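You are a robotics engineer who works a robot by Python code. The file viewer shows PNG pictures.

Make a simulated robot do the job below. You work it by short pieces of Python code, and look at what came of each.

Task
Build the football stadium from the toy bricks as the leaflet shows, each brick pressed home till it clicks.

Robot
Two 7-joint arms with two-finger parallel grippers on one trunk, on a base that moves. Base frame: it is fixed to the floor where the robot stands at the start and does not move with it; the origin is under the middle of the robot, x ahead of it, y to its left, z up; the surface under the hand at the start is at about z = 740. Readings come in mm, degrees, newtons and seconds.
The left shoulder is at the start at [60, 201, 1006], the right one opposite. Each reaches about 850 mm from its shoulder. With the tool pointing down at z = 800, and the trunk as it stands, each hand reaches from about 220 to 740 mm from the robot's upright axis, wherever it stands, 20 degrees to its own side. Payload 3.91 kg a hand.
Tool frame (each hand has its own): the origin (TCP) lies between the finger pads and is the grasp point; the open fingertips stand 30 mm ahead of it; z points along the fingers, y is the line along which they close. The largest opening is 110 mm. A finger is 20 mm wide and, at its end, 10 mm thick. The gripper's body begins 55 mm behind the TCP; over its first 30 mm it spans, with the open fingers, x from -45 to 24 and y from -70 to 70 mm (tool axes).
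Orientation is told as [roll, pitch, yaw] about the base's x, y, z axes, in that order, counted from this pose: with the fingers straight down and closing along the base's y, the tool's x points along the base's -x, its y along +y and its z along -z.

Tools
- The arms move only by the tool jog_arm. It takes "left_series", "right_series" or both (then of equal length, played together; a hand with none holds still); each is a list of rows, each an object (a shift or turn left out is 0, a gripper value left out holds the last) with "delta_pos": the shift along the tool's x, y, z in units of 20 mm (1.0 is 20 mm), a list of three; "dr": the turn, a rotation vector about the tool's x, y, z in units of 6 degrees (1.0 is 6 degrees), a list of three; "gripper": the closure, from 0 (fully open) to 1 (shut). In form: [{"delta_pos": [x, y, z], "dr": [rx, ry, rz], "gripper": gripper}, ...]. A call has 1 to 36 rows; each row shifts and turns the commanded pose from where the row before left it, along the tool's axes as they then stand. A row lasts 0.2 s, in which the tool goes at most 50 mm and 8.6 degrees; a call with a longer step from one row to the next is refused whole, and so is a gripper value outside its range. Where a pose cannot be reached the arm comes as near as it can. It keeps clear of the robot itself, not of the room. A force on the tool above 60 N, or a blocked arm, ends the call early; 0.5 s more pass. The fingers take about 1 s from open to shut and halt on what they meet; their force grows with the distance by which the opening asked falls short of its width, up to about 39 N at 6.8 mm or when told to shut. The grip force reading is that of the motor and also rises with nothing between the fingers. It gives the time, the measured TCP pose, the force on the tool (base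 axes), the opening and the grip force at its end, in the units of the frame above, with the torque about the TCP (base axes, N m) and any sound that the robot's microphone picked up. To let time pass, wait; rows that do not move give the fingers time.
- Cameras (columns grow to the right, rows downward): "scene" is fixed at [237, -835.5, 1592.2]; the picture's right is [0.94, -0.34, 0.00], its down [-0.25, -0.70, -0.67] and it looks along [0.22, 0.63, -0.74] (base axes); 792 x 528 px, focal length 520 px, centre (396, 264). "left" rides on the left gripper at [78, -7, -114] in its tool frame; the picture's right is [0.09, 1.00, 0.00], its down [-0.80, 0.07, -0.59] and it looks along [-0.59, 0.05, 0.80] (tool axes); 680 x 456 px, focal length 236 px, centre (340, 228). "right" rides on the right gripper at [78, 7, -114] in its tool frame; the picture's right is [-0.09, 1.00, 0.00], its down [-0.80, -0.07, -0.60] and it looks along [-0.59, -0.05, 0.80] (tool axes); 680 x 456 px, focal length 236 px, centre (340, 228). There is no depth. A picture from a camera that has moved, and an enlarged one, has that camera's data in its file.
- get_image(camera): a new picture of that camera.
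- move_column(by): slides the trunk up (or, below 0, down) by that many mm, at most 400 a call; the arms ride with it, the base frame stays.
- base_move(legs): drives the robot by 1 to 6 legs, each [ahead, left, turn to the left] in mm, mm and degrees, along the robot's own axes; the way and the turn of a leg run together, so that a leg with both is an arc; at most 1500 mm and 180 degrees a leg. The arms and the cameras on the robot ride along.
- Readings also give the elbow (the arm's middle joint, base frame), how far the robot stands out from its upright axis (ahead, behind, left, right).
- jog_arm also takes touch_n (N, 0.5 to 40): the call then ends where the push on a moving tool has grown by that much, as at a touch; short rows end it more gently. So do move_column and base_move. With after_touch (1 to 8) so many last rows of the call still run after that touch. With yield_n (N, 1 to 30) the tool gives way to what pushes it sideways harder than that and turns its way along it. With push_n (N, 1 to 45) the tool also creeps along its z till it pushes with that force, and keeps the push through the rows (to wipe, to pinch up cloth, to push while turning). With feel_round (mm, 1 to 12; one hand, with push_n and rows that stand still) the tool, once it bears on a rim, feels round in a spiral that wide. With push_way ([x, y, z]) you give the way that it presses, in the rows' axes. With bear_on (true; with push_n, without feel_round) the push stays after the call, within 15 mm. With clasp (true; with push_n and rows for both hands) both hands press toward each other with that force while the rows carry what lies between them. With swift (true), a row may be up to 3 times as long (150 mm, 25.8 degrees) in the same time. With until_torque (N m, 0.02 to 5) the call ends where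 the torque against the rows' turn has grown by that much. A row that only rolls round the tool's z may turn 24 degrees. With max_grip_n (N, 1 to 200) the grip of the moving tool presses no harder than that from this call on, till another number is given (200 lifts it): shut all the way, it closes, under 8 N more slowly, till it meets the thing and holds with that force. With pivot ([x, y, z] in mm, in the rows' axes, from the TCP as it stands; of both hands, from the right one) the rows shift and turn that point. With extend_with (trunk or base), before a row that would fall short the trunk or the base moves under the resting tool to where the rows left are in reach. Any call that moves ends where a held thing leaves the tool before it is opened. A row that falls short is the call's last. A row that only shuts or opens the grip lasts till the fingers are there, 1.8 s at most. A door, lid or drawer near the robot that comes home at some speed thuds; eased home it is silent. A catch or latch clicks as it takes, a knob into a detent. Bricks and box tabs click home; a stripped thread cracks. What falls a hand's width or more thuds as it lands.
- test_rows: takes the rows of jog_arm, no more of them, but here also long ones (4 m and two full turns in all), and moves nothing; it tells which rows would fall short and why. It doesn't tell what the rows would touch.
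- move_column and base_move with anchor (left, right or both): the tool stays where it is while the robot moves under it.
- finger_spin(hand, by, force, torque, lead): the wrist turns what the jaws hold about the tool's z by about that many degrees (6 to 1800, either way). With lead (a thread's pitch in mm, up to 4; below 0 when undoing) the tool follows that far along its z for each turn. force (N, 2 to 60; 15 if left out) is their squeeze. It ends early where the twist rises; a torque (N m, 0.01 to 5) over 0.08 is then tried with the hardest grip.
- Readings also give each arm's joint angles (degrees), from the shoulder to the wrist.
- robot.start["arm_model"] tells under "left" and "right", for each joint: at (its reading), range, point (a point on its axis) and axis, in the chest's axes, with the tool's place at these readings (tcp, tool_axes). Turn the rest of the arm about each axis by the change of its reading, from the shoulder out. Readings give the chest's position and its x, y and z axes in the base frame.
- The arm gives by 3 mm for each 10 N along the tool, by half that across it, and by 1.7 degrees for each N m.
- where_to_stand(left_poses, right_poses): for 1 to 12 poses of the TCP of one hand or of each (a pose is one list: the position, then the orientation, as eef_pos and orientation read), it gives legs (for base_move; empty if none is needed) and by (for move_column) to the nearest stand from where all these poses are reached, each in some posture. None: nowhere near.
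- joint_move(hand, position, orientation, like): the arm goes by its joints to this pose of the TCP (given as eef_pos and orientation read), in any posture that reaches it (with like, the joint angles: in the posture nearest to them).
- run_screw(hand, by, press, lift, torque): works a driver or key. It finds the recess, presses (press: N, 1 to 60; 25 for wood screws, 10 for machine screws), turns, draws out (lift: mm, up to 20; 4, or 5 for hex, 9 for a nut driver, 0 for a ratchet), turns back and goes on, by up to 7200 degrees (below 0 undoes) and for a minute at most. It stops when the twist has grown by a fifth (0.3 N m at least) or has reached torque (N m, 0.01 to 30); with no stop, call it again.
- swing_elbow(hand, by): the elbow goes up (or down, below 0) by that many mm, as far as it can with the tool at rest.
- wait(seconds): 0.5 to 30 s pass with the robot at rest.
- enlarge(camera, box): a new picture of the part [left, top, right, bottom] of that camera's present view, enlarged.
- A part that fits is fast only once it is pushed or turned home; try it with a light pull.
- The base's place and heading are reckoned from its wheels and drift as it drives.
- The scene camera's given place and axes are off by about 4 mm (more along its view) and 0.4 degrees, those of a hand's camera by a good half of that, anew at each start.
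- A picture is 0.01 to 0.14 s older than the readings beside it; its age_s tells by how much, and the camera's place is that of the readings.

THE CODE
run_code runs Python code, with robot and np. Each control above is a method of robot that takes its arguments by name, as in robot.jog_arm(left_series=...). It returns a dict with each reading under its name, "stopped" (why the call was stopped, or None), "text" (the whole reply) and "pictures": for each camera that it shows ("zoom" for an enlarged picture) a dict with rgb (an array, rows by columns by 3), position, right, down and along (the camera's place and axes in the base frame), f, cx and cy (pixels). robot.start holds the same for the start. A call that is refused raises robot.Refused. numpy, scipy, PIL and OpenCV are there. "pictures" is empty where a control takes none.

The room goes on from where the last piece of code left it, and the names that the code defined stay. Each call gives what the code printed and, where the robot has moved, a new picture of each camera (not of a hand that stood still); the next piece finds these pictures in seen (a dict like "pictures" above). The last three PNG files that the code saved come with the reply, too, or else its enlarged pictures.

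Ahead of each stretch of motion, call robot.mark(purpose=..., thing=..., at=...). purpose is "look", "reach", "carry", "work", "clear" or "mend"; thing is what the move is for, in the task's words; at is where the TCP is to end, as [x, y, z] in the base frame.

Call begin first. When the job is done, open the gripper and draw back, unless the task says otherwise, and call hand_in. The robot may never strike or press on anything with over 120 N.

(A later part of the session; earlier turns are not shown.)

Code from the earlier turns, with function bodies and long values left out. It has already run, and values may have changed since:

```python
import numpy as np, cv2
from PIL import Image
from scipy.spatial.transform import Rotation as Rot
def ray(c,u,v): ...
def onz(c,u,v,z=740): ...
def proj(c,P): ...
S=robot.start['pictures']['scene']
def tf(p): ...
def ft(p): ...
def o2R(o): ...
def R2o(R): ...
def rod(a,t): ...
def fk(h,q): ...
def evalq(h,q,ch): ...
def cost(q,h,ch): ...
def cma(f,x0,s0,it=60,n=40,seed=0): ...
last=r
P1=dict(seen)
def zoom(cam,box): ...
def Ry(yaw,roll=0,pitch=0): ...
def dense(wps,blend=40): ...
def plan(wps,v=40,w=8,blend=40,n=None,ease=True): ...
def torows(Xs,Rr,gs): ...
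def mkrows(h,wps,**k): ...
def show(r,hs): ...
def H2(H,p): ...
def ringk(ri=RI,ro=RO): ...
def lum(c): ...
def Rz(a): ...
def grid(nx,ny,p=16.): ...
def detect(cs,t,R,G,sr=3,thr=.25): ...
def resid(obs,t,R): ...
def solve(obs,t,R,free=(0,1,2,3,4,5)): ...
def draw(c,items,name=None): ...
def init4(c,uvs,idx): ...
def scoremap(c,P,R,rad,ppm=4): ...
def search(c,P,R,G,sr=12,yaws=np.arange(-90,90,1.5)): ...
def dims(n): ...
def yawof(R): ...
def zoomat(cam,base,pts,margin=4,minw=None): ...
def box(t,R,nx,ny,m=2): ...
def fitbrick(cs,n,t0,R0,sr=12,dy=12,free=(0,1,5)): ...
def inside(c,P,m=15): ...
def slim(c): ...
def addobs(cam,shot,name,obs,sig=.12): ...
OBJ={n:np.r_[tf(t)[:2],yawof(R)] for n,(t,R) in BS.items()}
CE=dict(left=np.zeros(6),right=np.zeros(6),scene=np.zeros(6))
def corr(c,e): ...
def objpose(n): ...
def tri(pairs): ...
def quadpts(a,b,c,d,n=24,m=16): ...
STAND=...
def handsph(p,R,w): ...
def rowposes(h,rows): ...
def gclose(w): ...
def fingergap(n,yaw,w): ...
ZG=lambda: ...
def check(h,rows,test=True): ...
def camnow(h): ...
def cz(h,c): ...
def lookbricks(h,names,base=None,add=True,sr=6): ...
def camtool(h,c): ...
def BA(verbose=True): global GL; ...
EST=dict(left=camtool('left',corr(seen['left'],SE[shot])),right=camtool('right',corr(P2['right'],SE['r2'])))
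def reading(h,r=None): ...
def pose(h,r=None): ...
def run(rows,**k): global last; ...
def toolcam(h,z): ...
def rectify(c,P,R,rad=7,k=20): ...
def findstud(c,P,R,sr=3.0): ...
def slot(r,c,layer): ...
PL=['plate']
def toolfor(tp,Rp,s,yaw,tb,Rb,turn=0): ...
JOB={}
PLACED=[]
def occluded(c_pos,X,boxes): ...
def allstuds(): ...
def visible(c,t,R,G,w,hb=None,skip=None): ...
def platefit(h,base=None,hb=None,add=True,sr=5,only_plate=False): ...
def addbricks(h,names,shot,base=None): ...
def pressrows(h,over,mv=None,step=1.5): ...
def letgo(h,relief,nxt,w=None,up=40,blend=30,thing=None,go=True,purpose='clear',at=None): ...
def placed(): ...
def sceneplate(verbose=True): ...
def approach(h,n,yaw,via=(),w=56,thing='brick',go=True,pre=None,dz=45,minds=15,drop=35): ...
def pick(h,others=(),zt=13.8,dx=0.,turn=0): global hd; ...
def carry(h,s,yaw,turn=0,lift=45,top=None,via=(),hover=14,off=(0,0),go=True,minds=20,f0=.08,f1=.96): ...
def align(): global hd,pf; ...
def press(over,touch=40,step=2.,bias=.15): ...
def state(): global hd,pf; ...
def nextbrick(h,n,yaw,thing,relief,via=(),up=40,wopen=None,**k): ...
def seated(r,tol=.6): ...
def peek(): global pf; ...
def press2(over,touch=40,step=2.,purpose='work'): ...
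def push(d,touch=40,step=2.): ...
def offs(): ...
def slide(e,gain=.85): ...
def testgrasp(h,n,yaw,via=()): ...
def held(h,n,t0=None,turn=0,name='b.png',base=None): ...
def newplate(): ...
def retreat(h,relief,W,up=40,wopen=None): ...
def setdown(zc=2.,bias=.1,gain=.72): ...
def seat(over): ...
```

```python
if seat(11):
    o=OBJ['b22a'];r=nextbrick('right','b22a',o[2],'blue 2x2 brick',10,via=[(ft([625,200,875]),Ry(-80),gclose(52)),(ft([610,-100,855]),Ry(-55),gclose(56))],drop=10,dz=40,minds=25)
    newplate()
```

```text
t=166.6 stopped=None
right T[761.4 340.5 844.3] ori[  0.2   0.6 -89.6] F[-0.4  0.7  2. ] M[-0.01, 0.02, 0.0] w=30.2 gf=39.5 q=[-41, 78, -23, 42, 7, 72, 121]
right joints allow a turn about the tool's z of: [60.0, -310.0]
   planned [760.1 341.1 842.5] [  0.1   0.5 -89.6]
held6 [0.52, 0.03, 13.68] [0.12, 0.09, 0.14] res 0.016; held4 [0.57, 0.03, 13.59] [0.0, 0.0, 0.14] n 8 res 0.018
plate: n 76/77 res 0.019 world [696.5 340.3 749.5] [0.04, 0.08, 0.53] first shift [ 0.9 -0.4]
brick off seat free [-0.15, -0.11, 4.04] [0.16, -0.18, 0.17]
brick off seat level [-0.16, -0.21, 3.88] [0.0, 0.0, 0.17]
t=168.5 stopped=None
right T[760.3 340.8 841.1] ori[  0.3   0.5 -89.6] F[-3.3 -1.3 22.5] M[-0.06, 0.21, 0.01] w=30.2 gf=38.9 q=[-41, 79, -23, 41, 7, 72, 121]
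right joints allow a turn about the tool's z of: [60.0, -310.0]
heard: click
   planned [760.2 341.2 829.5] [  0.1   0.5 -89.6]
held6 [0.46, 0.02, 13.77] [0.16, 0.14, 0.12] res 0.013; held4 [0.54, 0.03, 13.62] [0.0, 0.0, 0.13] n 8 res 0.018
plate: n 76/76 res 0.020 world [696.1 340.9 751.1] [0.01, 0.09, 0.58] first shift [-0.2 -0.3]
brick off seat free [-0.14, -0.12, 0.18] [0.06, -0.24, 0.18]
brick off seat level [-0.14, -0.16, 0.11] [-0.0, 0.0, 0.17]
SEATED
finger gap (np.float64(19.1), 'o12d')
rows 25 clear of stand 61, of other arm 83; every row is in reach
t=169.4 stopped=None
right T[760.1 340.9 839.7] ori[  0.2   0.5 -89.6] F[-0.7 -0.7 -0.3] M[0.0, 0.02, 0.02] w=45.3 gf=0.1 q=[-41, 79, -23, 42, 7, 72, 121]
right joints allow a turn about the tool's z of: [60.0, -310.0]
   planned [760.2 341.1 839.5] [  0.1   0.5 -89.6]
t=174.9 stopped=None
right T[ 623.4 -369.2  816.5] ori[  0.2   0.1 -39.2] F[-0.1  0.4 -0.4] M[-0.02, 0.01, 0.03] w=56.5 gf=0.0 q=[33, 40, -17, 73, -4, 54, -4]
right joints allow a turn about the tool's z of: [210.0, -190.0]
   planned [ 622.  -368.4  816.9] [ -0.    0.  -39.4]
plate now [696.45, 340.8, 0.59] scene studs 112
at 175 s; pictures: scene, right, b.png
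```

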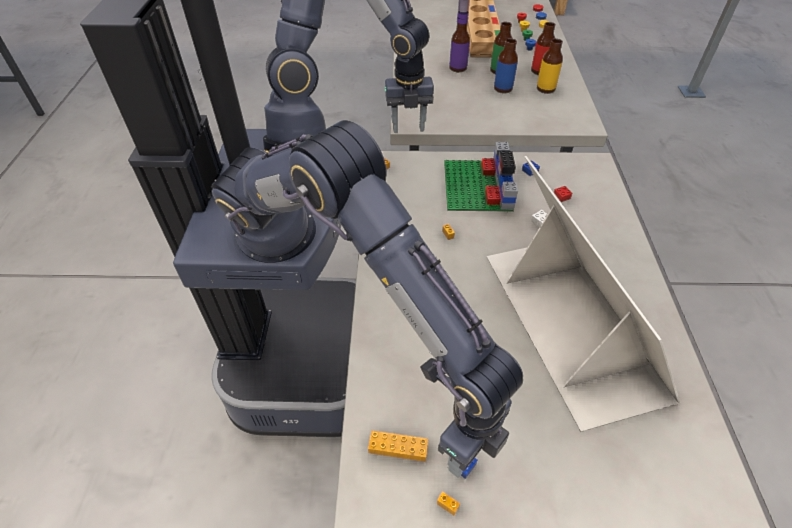

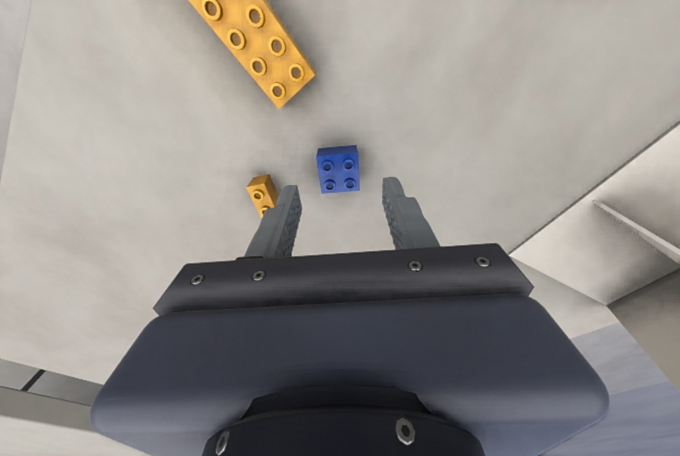

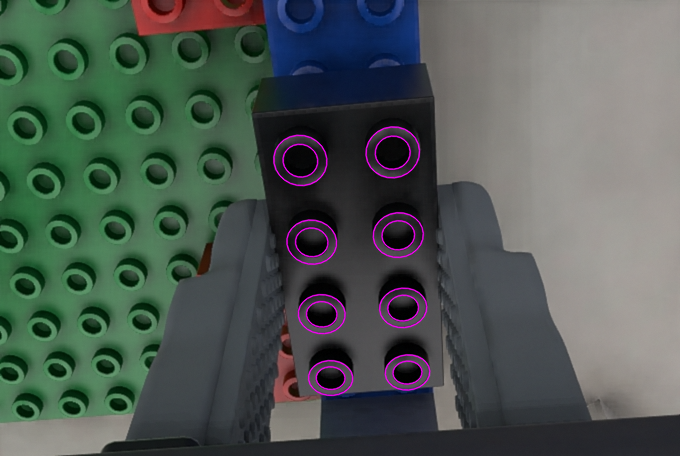

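```python
for n,ys in (('w22a',(0,-90)),('o12a',(0,-90,-180)),('w22b',(0,-90,90)),('b22b',(-90,0,-180))):
    for y in ys:
        print(n,round(OBJ[n][2]+y),end=' ');testgrasp('left',n,OBJ[n][2]+y)
print(last['chest position'],tf(last['chest position']))
Sc=corr(S,CE['scene']);Lc=cz('left',P1['left'])
r=robot.enlarge(camera='scene',box=[250,110,450,290])
```

```text
w22a -83 rows 7 clear of stand 266, of other arm 392; every row is in reach
w22a -173 rows 14 clear of stand 236, of other arm 392; every row is in reach
o12a -48 rows 8 clear of stand 343, of other arm 519; every row is in reach
o12a -138 rows 10 clear of stand 335, of other arm 518; every row is in reach
o12a -228 rows 21 clear of stand 293, of other arm 516; every row is in reach
w22b -50 rows 13 clear of stand 5, of other arm 462; every row is in reach
w22b -140 rows 13 clear of stand 3, of other arm 464; every row is in reach
w22b 40 rows 18 clear of stand 2, of other arm 430; every row is in reach
b22b -54 rows 11 clear of stand 193, of other arm 537; every row is in reach
b22b 36 rows 18 clear of stand 191, of other arm 537; every row is in reach
b22b -144 rows 11 clear of stand 183, of other arm 537; every row is in reach
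[254.7, 116.8, 1005.0] [ 195.1  201.1 1005. ]
at 175 s; pictures: scene, 581_zoom.png
```

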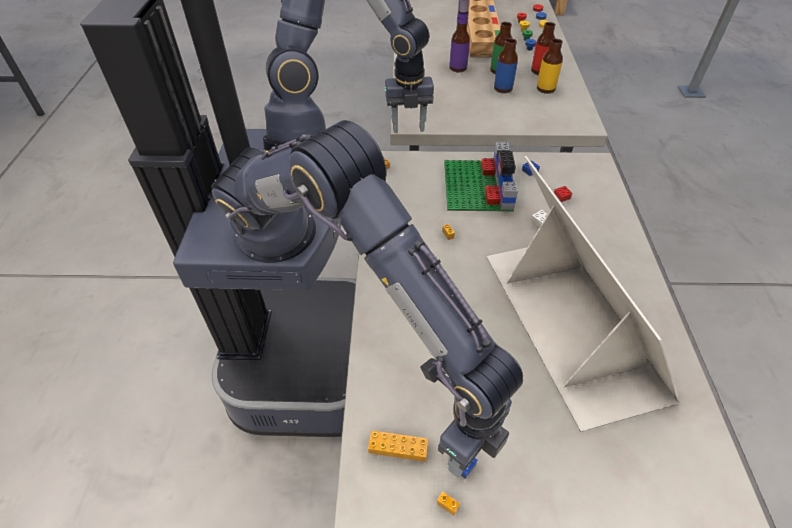

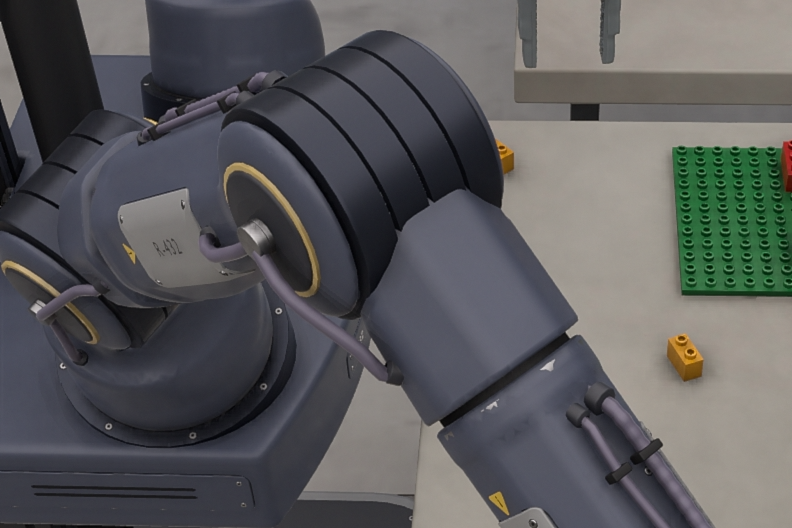

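```python
ims=[]
BODY=[((-24,24),(-70,70),(-85,-55)),((-45,-24),(-22,22),(-125,-70)),((-30,30),(-55,55),(-125,-85))]
def boxedges(b):
    P=np.array([[x,y,z] for x in b[0] for y in b[1] for z in b[2]],float);return [(P[i],P[j]) for i in range(8) for j in range(i) if bin(i^j).count('1')==1]
for h in('left','right'):
    p,R=EST[h];z=corr(zoomat('scene',Sc,[p+R@[0,0,-90]],minw=(190 if h=='left' else 230)),CE['scene']);im=np.ascontiguousarray(z['rgb'].copy());im0=im.copy()
    for b,col in zip(BODY,((255,0,0),(0,255,0),(255,255,0))):
        for a,c in boxedges(b): cv2.line(im,tuple(proj(z,p+R@a).astype(int).tolist()),tuple(proj(z,p+R@c).astype(int).tolist()),col,1,cv2.LINE_AA)
    ims.append(np.hstack([im0,im]))
Image.fromarray(np.vstack(ims)).save('a.png')
```

```text
at 175 s; pictures: a.png
```

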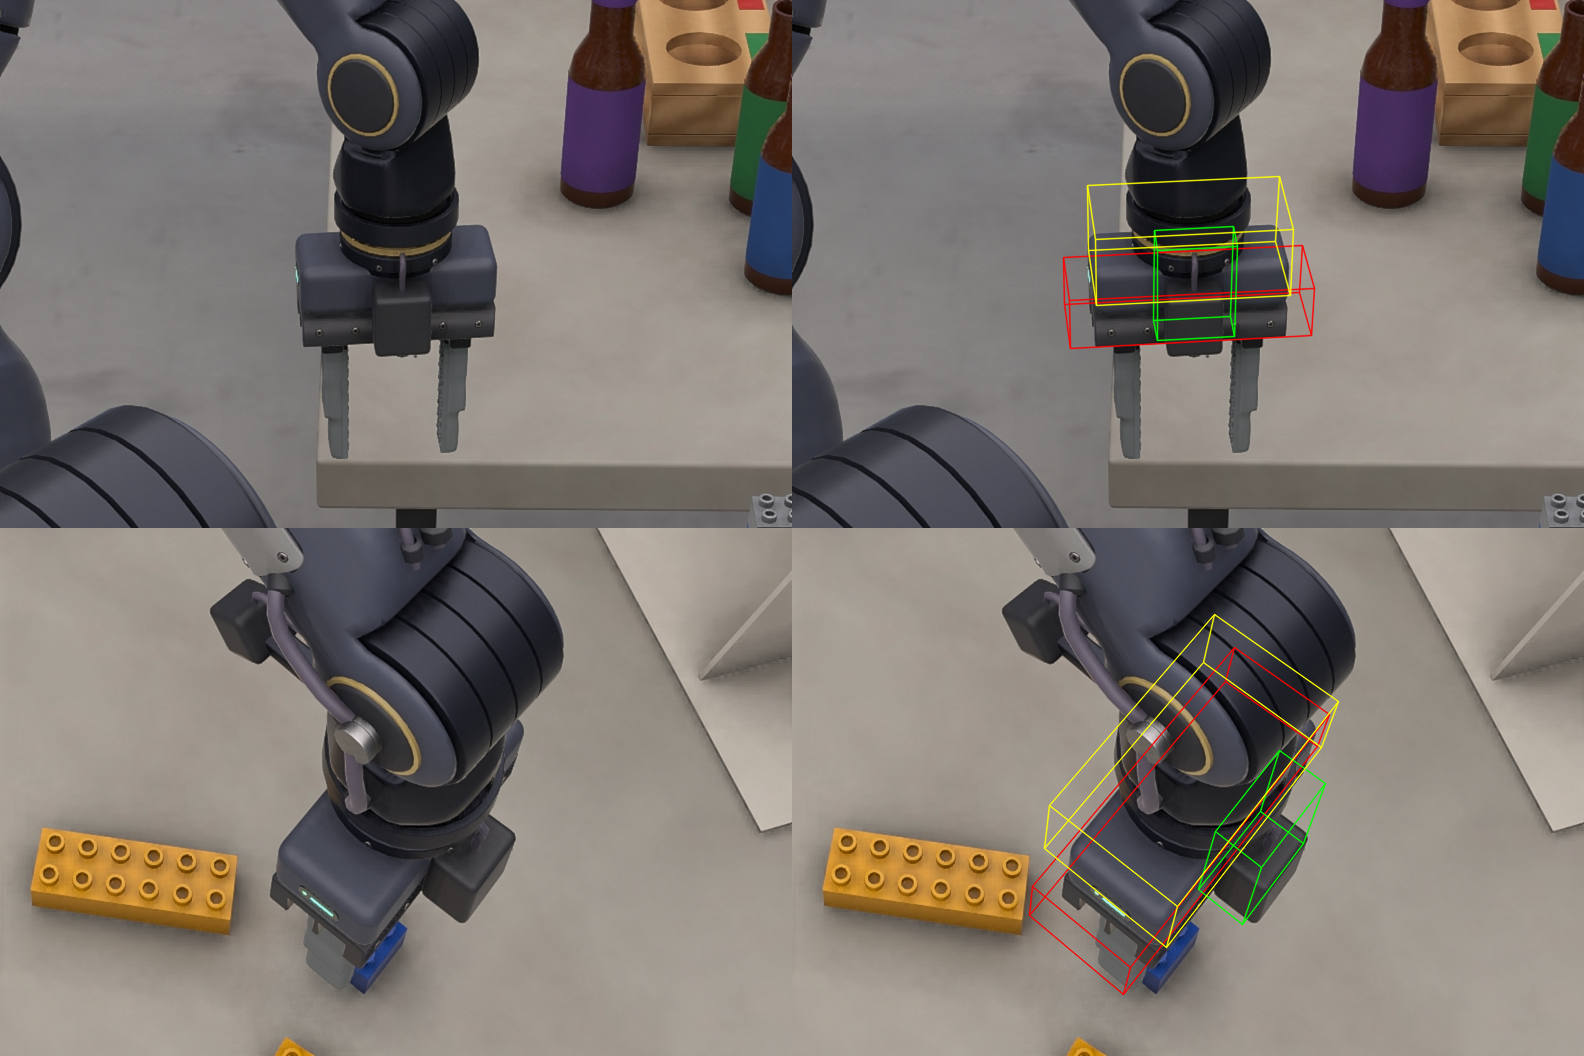

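```python
def handboxes(w):
    return [([0,0,-78],[25,max(58,w/2+16),24]),([-34,0,-76],[12,18,22]),([0,0,-140],[38,38,40]),([0,0,-205],[50,50,45]),([90,0,-128],[25,25,25]),([55,0,-130],[25,10,15])]+[([0,s*(w/2+7),-12],[11,8,43]) for s in(-1,1)]
def pdist(P,p,R,w):
    L=(P-p)@R;return min(np.linalg.norm(np.maximum(np.abs(L-c)-hs,0),axis=1).min() for c,hs in handboxes(w))
def builtpts():
    tp,Rp=objpose(PL[0]);out=[np.array([[x,y,z] for x in np.linspace(-nx*8,nx*8,nx*2+1) for y in np.linspace(-ny*8,ny*8,ny*2+1) for z in(-4.6,-14)])+s for n,s,nx,ny in PLACED]+[allstuds()]
    return tp+np.vstack(out)@Rp.T
def check(h,rows,test=True):
    o='left' if h=='right' else 'right';Co,ro=handsph(*pose(o),last[o+'_width']);el=np.array(last[o+'_elbow']);wr=Co[-1]
    Co=np.vstack([Co,[el+(wr-el)*a for a in np.linspace(0,1,6)]]);ro=np.r_[ro,[60]*6]
    ds=[];do=[];db=[];BP=builtpts()
    for p,R,g in rowposes(h,rows):
        w=max(110*(1-g),last[h+'_width'] if g>.99 else 0);Cc,rr=handsph(p,R,w);ds.append(pdist(STAND,p,R,w));do.append((np.linalg.norm(Cc[:,None]-Co[None],axis=2)-rr[:,None]-ro[None]).min());db.append(round(pdist(BP,p,R,w)))
    txt=robot.test_rows(**{h+'_series':rows})['text'] if test else 'every row is in reach'
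    print('rows',len(rows),'clear of stand %.0f, of other arm %.0f, of model %s;'%(min(ds),min(do),db),txt)
    return min(ds),min(do),'every row is in reach' in txt
o=OBJ['w22b']
for y in(0,-90):
    print(y,[round(pdist(STAND,ft([o[0],o[1],ZG()+dz]),Ry(o[2]+y),56)) for dz in(0,20,40,60,80,100)])
o=OBJ['w22a'];r=approach('left','w22a',o[2],thing='white 2x2 brick',drop=12,dz=40)
if r is not None:
    pick('left')
    r=carry('left',slot(.5,.5,3),-90,via=[(660,410,876)])
```

```text
0 [23, 23, 23, 25, 31, 38]
-90 [18, 23, 23, 26, 32, 40]
finger gap (np.float64(108.9), 'o12a')
rows 6 clear of stand 257, of other arm 389, of model [104, 108, 114, 122, 127, 126]; every row is in reach
t=176.6 stopped=None
left T[460.2 275.1 817.1] ori[  0.1   0.  -82.6] F[ 0.2 -0.3  0.1] M[0.01, 0.03, 0.0] w=55.1 gf=0.1 q=[-17, 35, 16, 136, -55, 33, 1]
left joints allow a turn about the tool's z of: [190.0, -290.0]
   planned [460.9 277.5 816.9] [  0.    0.  -82.8]
w22a [459.5 278.5 762.7] d [-1.3  1.1  0. ] yaw -82.8 s 0.74 n 4 res 0.02
shot err [0.81, 0.83, 0.43, -0.03, 0.03, 0.01] move [  0.7   2.3 -41. ] CE [-0.48, 0.25, 2.35, -0.11, -0.15, -0.1]
t=178.8 stopped=None
left T[461.8 276.6 776.9] ori[ -0.3   0.3 -82.6] F[ 0.2  0.7 -0.4] M[0.02, -0.03, 0.0] w=30.4 gf=38.8 q=[-21, 43, 8, 136, -67, 26, 11]
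left joints allow a turn about the tool's z of: [190.0, -290.0]
   planned [460.9 277.6 776.5] [ -0.    0.  -82.8]
held6 [0.41, 0.05, 12.96] [0.0, 0.54, 0.04] res 0.008; held4 [0.57, 0.04, 12.68] [0.0, 0.0, 0.05] n 4 res 0.024
rows 12 clear of stand 229, of other arm 385, of model [134, 142, 123, 101, 87, 85, 89, 63, 42, 37, 29, 16]; every row is in reach
t=181.7 stopped=None
left T[760.2 421.5 854.3] ori[ -0.1   0.3 -89.6] F[ 0.1  0.1 -0.4] M[0.0, -0.01, 0.0] w=30.4 gf=39.2 q=[12, 49, 21, 77, -41, 64, -66]
left joints allow a turn about the tool's z of: [110.0, -300.0]
   planned [759.7 420.9 853.4] [ -0.    0.3 -89.5]
held6 [0.37, 0.02, 13.04] [-0.14, 0.76, 0.13] res 0.000; held4 [0.61, -0.0, 12.64] [0.0, 0.0, 0.11] n 4 res 0.033
plate: n 39/39 res 0.017 world [695.5 339.5 749.3] [-0.16, 0.2, 0.26] first shift [-0.4 -0.7]
brick off seat (plate axes) [0.09, 0.48, 14.42] tool move [-0.56, -0.1, 14.42] turn [0.06, 0.06, 0.16]
shot err [0.15, -0.34, -1.29, 0.1, 0.19, -0.13]
at 182 s; pictures: scene, left, b.png, a.png
```

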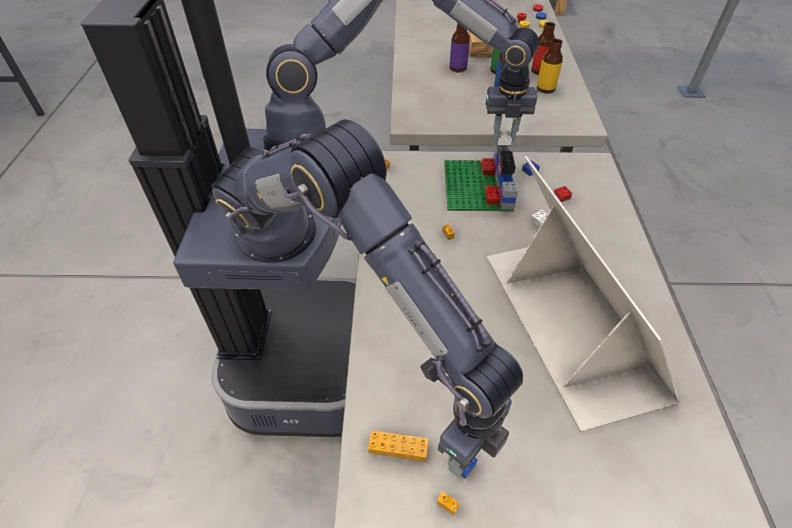

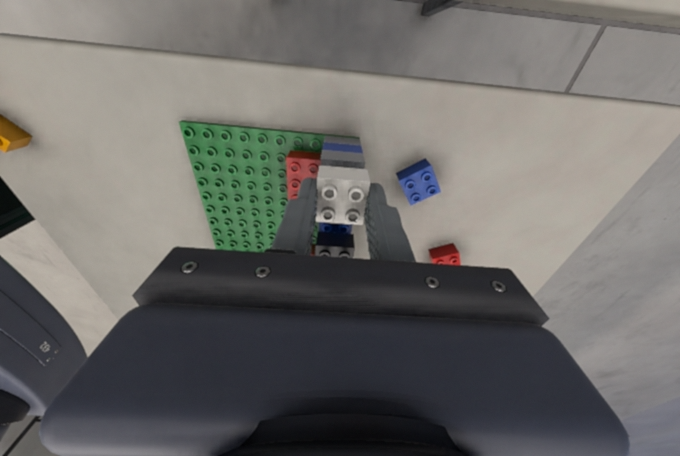

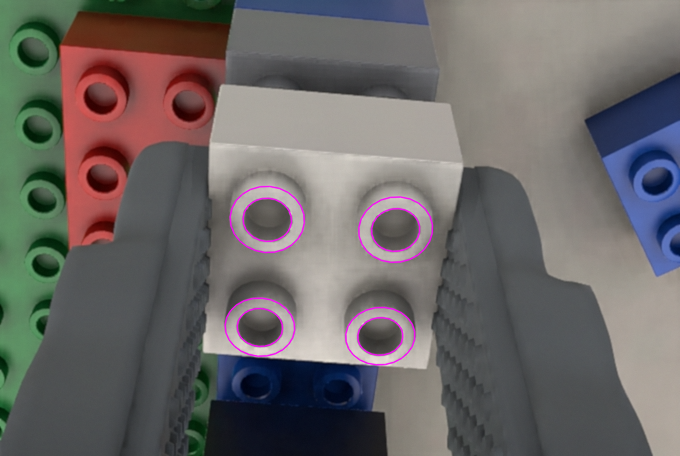

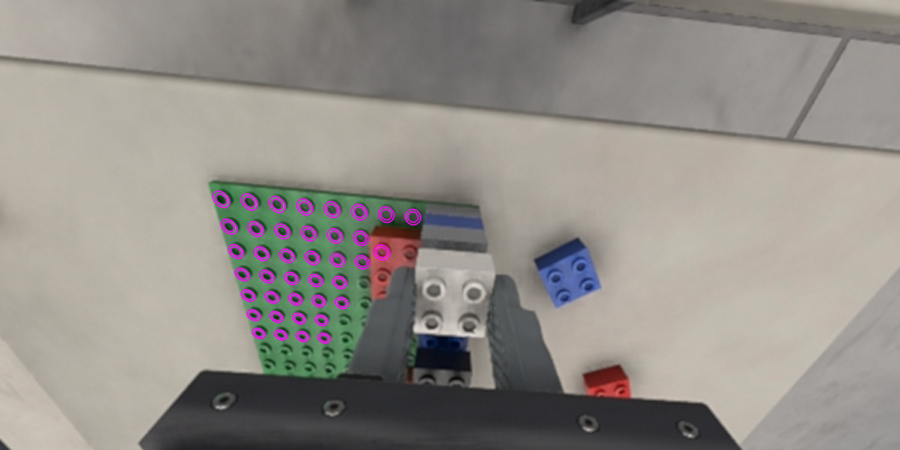

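```python
if seat(11):
    o=OBJ['w22b'];r=nextbrick('left','w22b',o[2],'white 2x2 brick',10,via=[(ft([832,290,878]),Ry(-60),gclose(54))],drop=22,dz=40,minds=18,w=54)
    newplate()
```

```text
t=183.0 stopped=None
left T[760.7 420.9 842.9] ori[  0.    0.4 -89.6] F[0.1 1.2 5.6] M[0.07, 0.03, -0.01] w=30.4 gf=38.7 q=[12, 50, 20, 77, -41, 63, -66]
left joints allow a turn about the tool's z of: [110.0, -300.0]
   planned [760.  420.8 841. ] [ -0.1   0.3 -89.6]
held6 [0.46, 0.03, 12.95] [-0.14, 0.77, 0.16] res 0.002; held4 [0.72, 0.01, 12.53] [0.0, 0.0, 0.14] n 4 res 0.033
plate: n 39/39 res 0.018 world [697.1 341.4 749.4] [0.05, 0.03, 0.59] first shift [1.  0.9]
brick off seat free [-0.05, -0.21, 3.4] [-0.74, -0.14, 0.03]
brick off seat level [-0.07, 0.03, 3.81] [0.0, 0.0, 0.02]
t=185.0 stopped=None
left T[760.8 420.9 840.2] ori[ -0.1   0.4 -89.6] F[-3.5  3.1 30.1] M[0.11, 0.25, -0.03] w=30.4 gf=38.8 q=[12, 50, 20, 77, -41, 62, -66]
left joints allow a turn about the tool's z of: [120.0, -300.0]
heard: click
   planned [759.9 420.9 828. ] [ -0.1   0.3 -89.6]
held6 [0.45, 0.02, 12.97] [-0.15, 0.78, 0.16] res 0.004; held4 [0.7, -0.01, 12.55] [0.0, 0.0, 0.14] n 4 res 0.034
plate: n 39/39 res 0.018 world [696.9 341.4 750.2] [-0.03, 0.07, 0.52] first shift [0.4 0.5]
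brick off seat free [0.02, -0.21, 0.17] [-0.72, -0.11, 0.05]
brick off seat level [0.0, 0.02, 0.57] [-0.0, 0.0, 0.04]
SEATED
finger gap (np.float64(52.2), 'r22')
rows 12 clear of stand 23, of other arm 461, of model [0, 0, 5, 8, 21, 20, 20, 28, 34, 38, 53, 53]; every row is in reach
t=186.2 stopped=None
left T[760.7 420.7 837.1] ori[ -0.1   0.4 -89.6] F[ 0.   0.1 -0.3] M[-0.02, 0.01, 0.0] w=45.8 gf=0.0 q=[12, 50, 20, 77, -41, 62, -66]
left joints allow a turn about the tool's z of: [110.0, -300.0]
   planned [760.  420.8 838. ] [ -0.1   0.3 -89.6]
t=188.5 stopped=None
left T[837.9 208.9 815.6] ori[  0.1   0.3 -50.2] F[0.7 0.8 0.7] M[-0.02, 0.01, 0.02] w=54.4 gf=0.1 q=[-14, 77, 13, 38, -33, 75, -21]
left joints allow a turn about the tool's z of: [150.0, -200.0]
   planned [835.9 210.7 816.9] [  0.    0.  -50.2]
plate now [696.85, 341.03, 0.38] scene studs 112
at 189 s; pictures: scene, left, b.png
```

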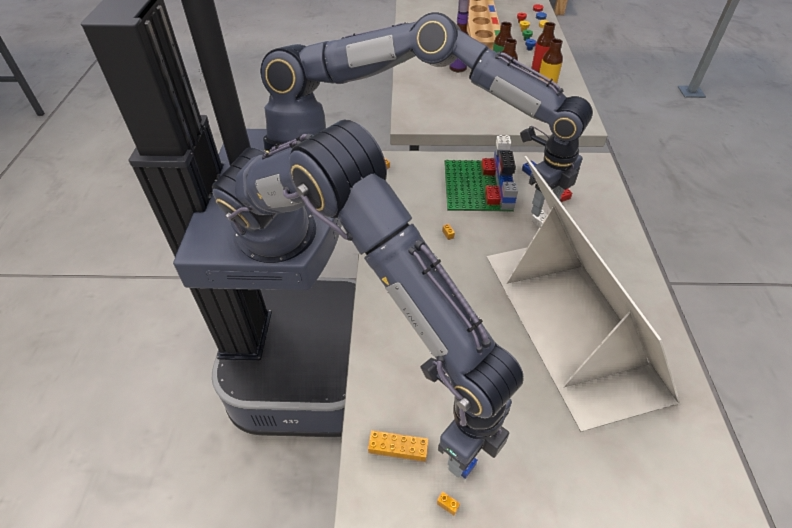

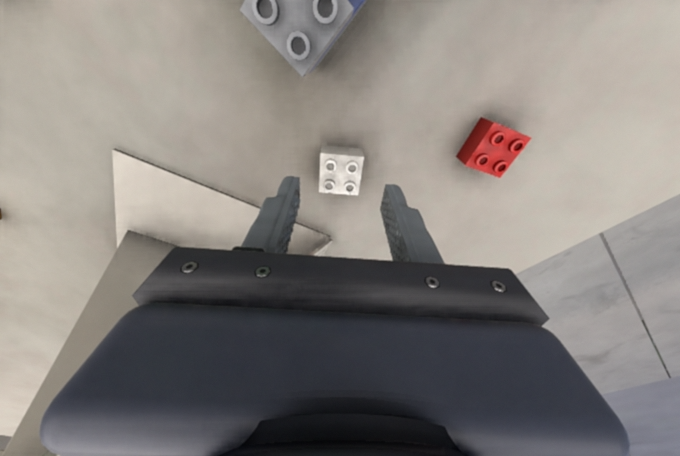

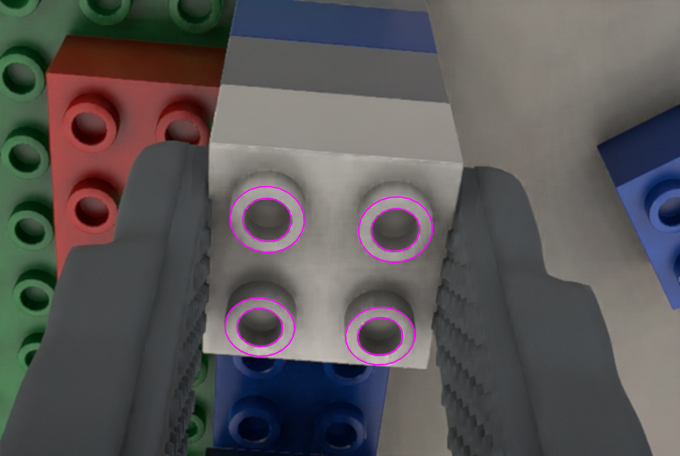

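```python
pick('left',['r22'])
r=carry('left',slot(.5,10.5,3),-90,lift=96,top=874,minds=18,f0=.1,f1=.92)
```

```text
w22b [835.4 210.2 762.7] d [-0.5 -0.5  0. ] yaw -50.2 s 0.74 n 4 res 0.01
r22 [902.6 302.2 762.7] d [-0.3 -0.2  0. ] yaw -63.6 s 0.56 n 4 res 0.03
shot err [0.53, -0.08, 0.27, -0.0, 0.01, 0.0] move [ -1.7   1.  -38.1] CE [-0.48, 0.29, 2.29, -0.09, -0.13, -0.11]
t=190.4 stopped=None
left T[836.6 209.1 776.7] ori[  0.4   0.  -50.2] F[-0.4  0.2  1.3] M[0.01, 0.04, -0.04] w=30.3 gf=39.1 q=[-13, 79, 12, 40, -34, 70, -20]
left joints allow a turn about the tool's z of: [160.0, -210.0]
   planned [835.9 210.6 776.5] [  0.    0.  -50.2]
held6 [-0.76, 0.1, 13.72] [0.29, 0.48, 0.04] res 0.008; held4 [-0.61, 0.08, 13.47] [0.0, 0.0, 0.12] n 4 res 0.025
rows 9 clear of stand 23, of other arm 456, of model [53, 52, 56, 49, 40, 35, 35, 29, 17]; every row is in reach
t=192.7 stopped=None
left T[761.  262.6 853.1] ori[  0.1   0.2 -89.6] F[ 0.2  0.9 -0.2] M[0.0, 0.02, -0.02] w=30.2 gf=38.8 q=[-5, 57, 21, 72, -41, 66, -50]
left joints allow a turn about the tool's z of: [130.0, -270.0]
   planned [761.3 262.  854.2] [  0.    0.3 -89.7]
held6 [-0.74, 0.13, 13.69] [-0.03, 0.59, 0.19] res 0.008; held4 [-0.55, 0.11, 13.36] [0.0, 0.0, 0.2] n 4 res 0.027
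plate: n 60/62 res 0.026 world [696.3 340.9 750.5] [0.07, 0.02, 0.33] first shift [-0.7 -0.2]
brick off seat (plate axes) [-1.47, 1.11, 13.44] tool move [-1.18, 1.47, 13.44] turn [0.06, 0.17, 0.04]
shot err [0.45, -0.42, 0.21, -0.03, 0.04, -0.01]
at 193 s; pictures: scene, left, b.png, a.png
```

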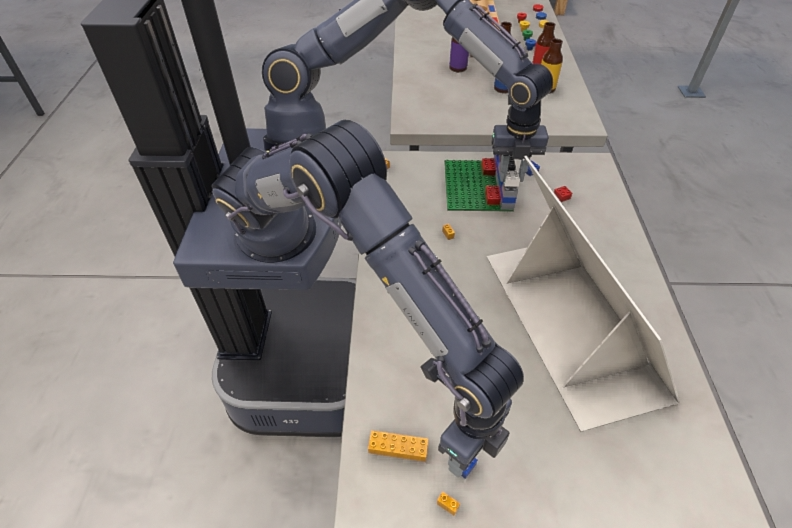

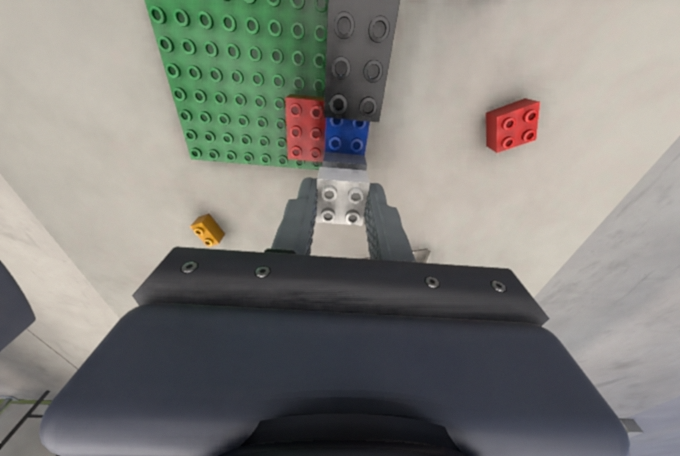

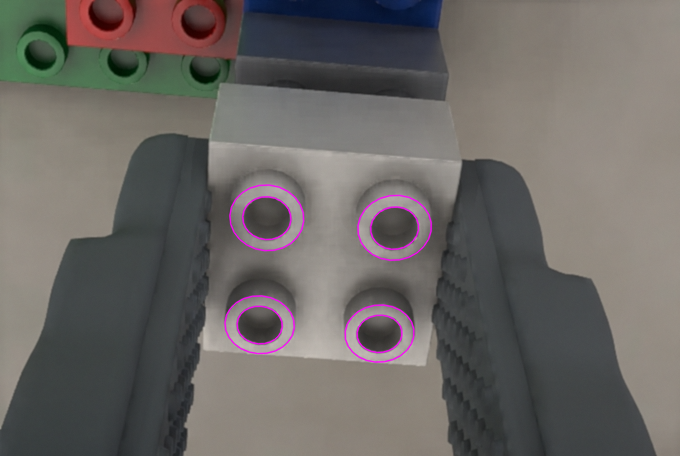

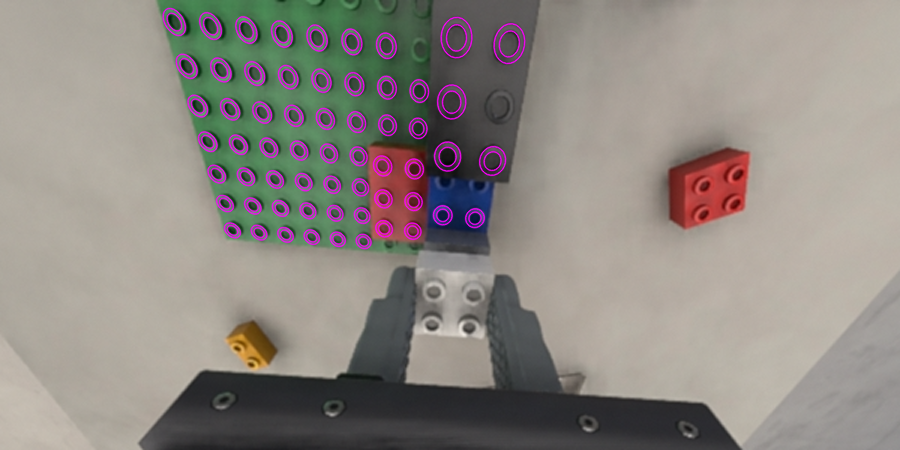

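```python
ok1=seat(11)
o=OBJ['b22b'];BP=builtpts();print(o)
for y in(-90,-180,0):
    for dx in(0,-3,3): print(y,dx,[round(pdist(BP,ft([o[0],o[1],ZG()+dz])-Ry(o[2]+y)@[dx,0,0],Ry(o[2]+y),52)) for dz in(0,10,20,40,60,80)])
```

```text
t=194.0 stopped=None
left T[762.3 260.6 845. ] ori[  0.1   0.3 -89.7] F[0.6 1.7 3.1] M[0.08, 0.01, -0.02] w=30.2 gf=39.1 q=[-5, 58, 21, 72, -41, 65, -50]
left joints allow a turn about the tool's z of: [130.0, -270.0]
   planned [760.8 262.1 842.2] [  0.    0.4 -89.8]
held6 [-0.71, 0.17, 13.71] [-0.0, 0.61, 0.19] res 0.007; held4 [-0.51, 0.15, 13.38] [0.0, 0.0, 0.2] n 4 res 0.027
plate: n 56/58 res 0.027 world [696.7 342.3 748.6] [0.12, 0.12, 0.57] first shift [0.5 1.5]
brick off seat free [-0.08, -0.1, 3.64] [-0.81, -0.16, 0.02]
brick off seat level [-0.11, 0.17, 4.09] [0.0, 0.0, -0.0]
t=196.0 stopped=None
left T[761.8 260.8 840.5] ori[  0.1   0.4 -89.5] F[-3.9  4.1 23.2] M[0.14, 0.13, -0.05] w=30.3 gf=39.1 q=[-5, 59, 20, 71, -42, 65, -50]
left joints allow a turn about the tool's z of: [130.0, -270.0]
heard: click
   planned [760.8 262.2 829.2] [  0.    0.4 -89.8]
held6 [-0.69, 0.15, 13.68] [-0.04, 0.54, 0.17] res 0.008; held4 [-0.51, 0.13, 13.38] [0.0, 0.0, 0.17] n 4 res 0.025
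plate: n 55/57 res 0.022 world [697.1 340.7 749.7] [0.0, 0.02, 0.63] first shift [ 0.6 -0.3]
brick off seat free [-0.04, -0.18, 0.16] [-0.53, -0.16, 0.01]
brick off seat level [-0.06, -0.0, 0.45] [0.0, 0.0, -0.02]
SEATED
[838.6 402.2  35.7]
-90 0 [13, 21, 22, 23, 26, 26]
-90 -3 [13, 21, 21, 21, 26, 26]
-90 3 [13, 21, 24, 24, 26, 27]
-180 0 [12, 21, 29, 29, 29, 30]
-180 -3 [14, 22, 31, 32, 32, 32]
-180 3 [11, 20, 27, 27, 27, 27]
0 0 [12, 21, 29, 29, 29, 30]
0 -3 [11, 20, 27, 27, 27, 27]
0 3 [14, 22, 31, 32, 32, 32]
at 196 s; pictures: scene, left, b.png
```

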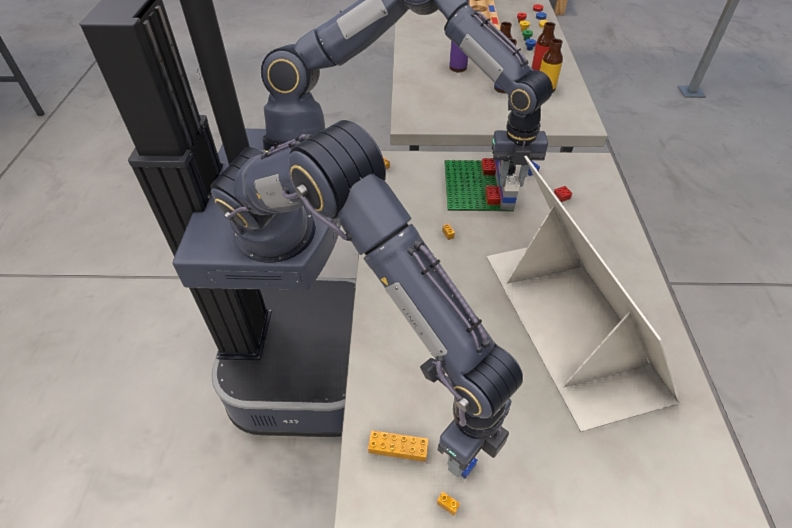

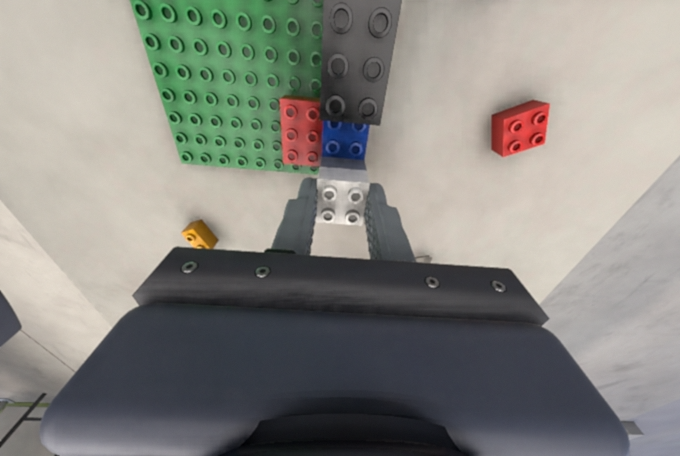

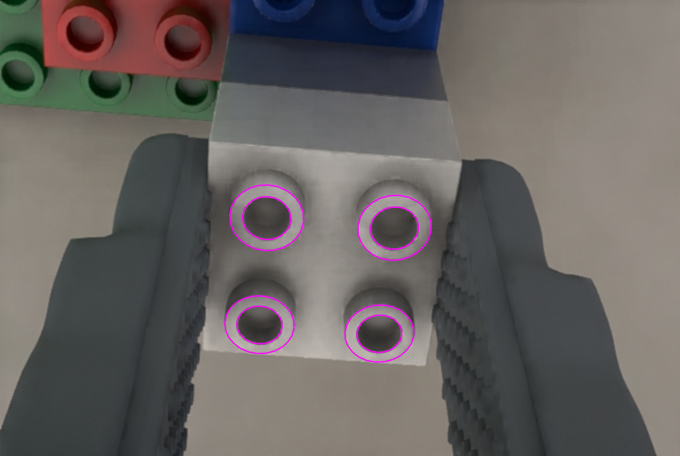

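```python
o=OBJ['b22b'];r=nextbrick('left','b22b',o[2]-90,'blue 2x2 brick',10,up=44,via=[(ft([836,385,884]),Ry(-58),gclose(52))],drop=25,dz=40,minds=18,w=52)
newplate()
```

```text
finger gap (np.float64(30.9), 'plate')
rows 12 clear of stand 90, of other arm 459, of model [0, 0, 5, 8, 26, 28, 26, 26, 28, 23, 26, 23]; every row is in reach
t=197.1 stopped=None
left T[762.2 259.7 838.8] ori[ -0.    0.5 -89.6] F[-0.6  0.4  1. ] M[0.01, -0.03, 0.01] w=45.2 gf=0.0 q=[-5, 59, 20, 72, -42, 65, -50]
left joints allow a turn about the tool's z of: [130.0, -270.0]
   planned [760.8 262.2 839.2] [  0.    0.4 -89.8]
t=199.3 stopped=None
left T[838.6 401.  818.1] ori[  0.2   0.  -54. ] F[0.3 0.6 0.1] M[0.03, 0.0, 0.0] w=51.5 gf=0.0 q=[5, 64, 13, 52, -34, 69, -39]
left joints allow a turn about the tool's z of: [140.0, -230.0]
   planned [838.6 402.2 816.9] [ -0.    0.  -54.3]
plate now [697.34, 340.43, 0.55] scene studs 108
at 199 s; pictures: scene, left, 646_zoom.png
```

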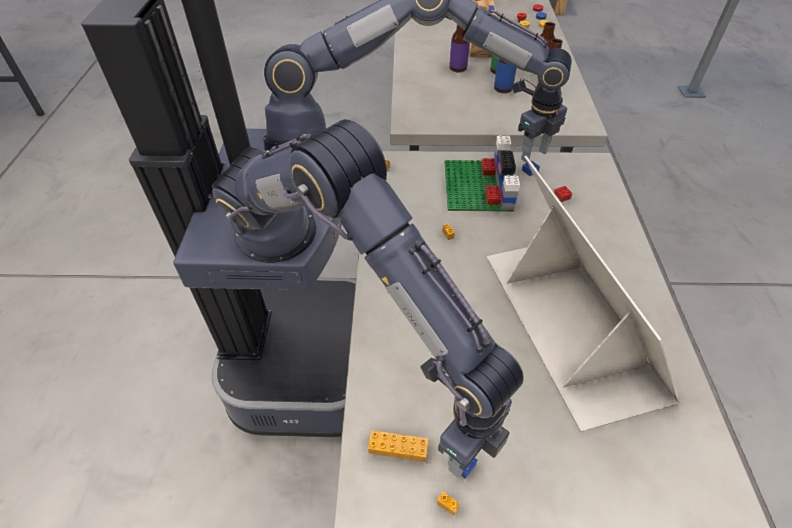

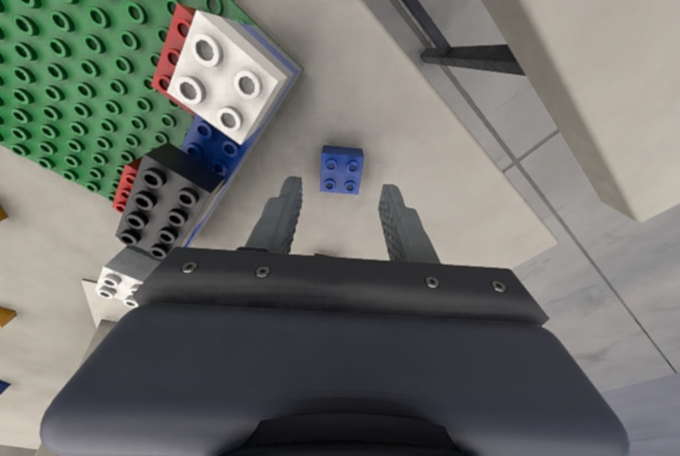

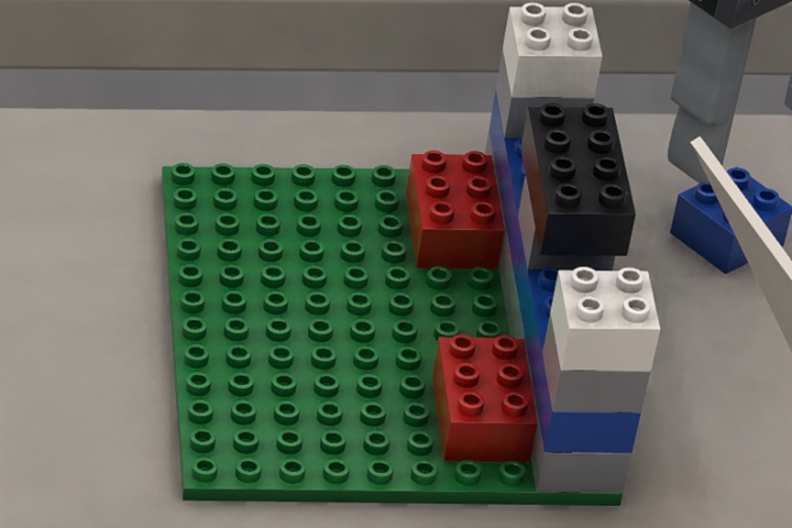

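```python
pick('left')
r=carry('left',slot(7.5,3.5,0),-90,lift=110,top=886,f0=.1,f1=.9)
```

```text
b22b [839.1 402.8 762.7] d [0.5 0.6 0. ] yaw 35.8 s 0.59 n 4 res 0.02
shot err [-0.6, 0.06, 0.11, -0.0, -0.03, -0.0] move [ -0.7   0.6 -40.5] CE [-0.49, 0.22, 2.27, -0.1, -0.12, -0.11]
t=201.0 stopped=None
left T[837.6 403.4 777.3] ori[  0.    0.2 -54.3] F[-0.9 -0.2  0.3] M[-0.01, -0.01, 0.0] w=30.2 gf=38.9 q=[6, 68, 12, 52, -35, 65, -39]
left joints allow a turn about the tool's z of: [140.0, -230.0]
   planned [838.6 402.3 776.5] [  0.    0.  -54.3]
held6 [-1.08, 0.11, 14.02] [0.14, 0.4, 0.13] res 0.005; held4 [-0.96, 0.09, 13.81] [0.0, 0.0, 0.18] n 4 res 0.019
rows 11 clear of stand 212, of other arm 503, of model [31, 33, 37, 31, 29, 30, 42, 68, 56, 30, 16]; every row is in reach
t=203.6 stopped=None
left T[648.3 373.7 798.1] ori[ -0.4   0.7 -89.6] F[-0.2  0.   0.3] M[0.0, 0.03, 0.0] w=30.1 gf=39.0 q=[8, 44, 17, 105, -48, 46, -47]
left joints allow a turn about the tool's z of: [140.0, -310.0]
   planned [648.9 372.9 796.9] [  0.    0.3 -89.6]
held6 [-0.99, 0.1, 13.96] [-0.11, 0.9, 0.22] res 0.004; held4 [-0.68, 0.07, 13.45] [0.0, 0.0, 0.2] n 4 res 0.039
plate: n 35/35 res 0.038 world [698.  341.  750.7] [0.03, -0.11, 0.59] first shift [0.8 0.3]
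brick off seat (plate axes) [-1.35, 0.95, 14.69] tool move [-1.04, 1.36, 14.67] turn [-0.47, -0.34, -0.07]
shot err [-0.42, -0.13, 0.64, -0.02, -0.08, -0.03]
at 204 s; pictures: scene, left, b.png, a.png
```

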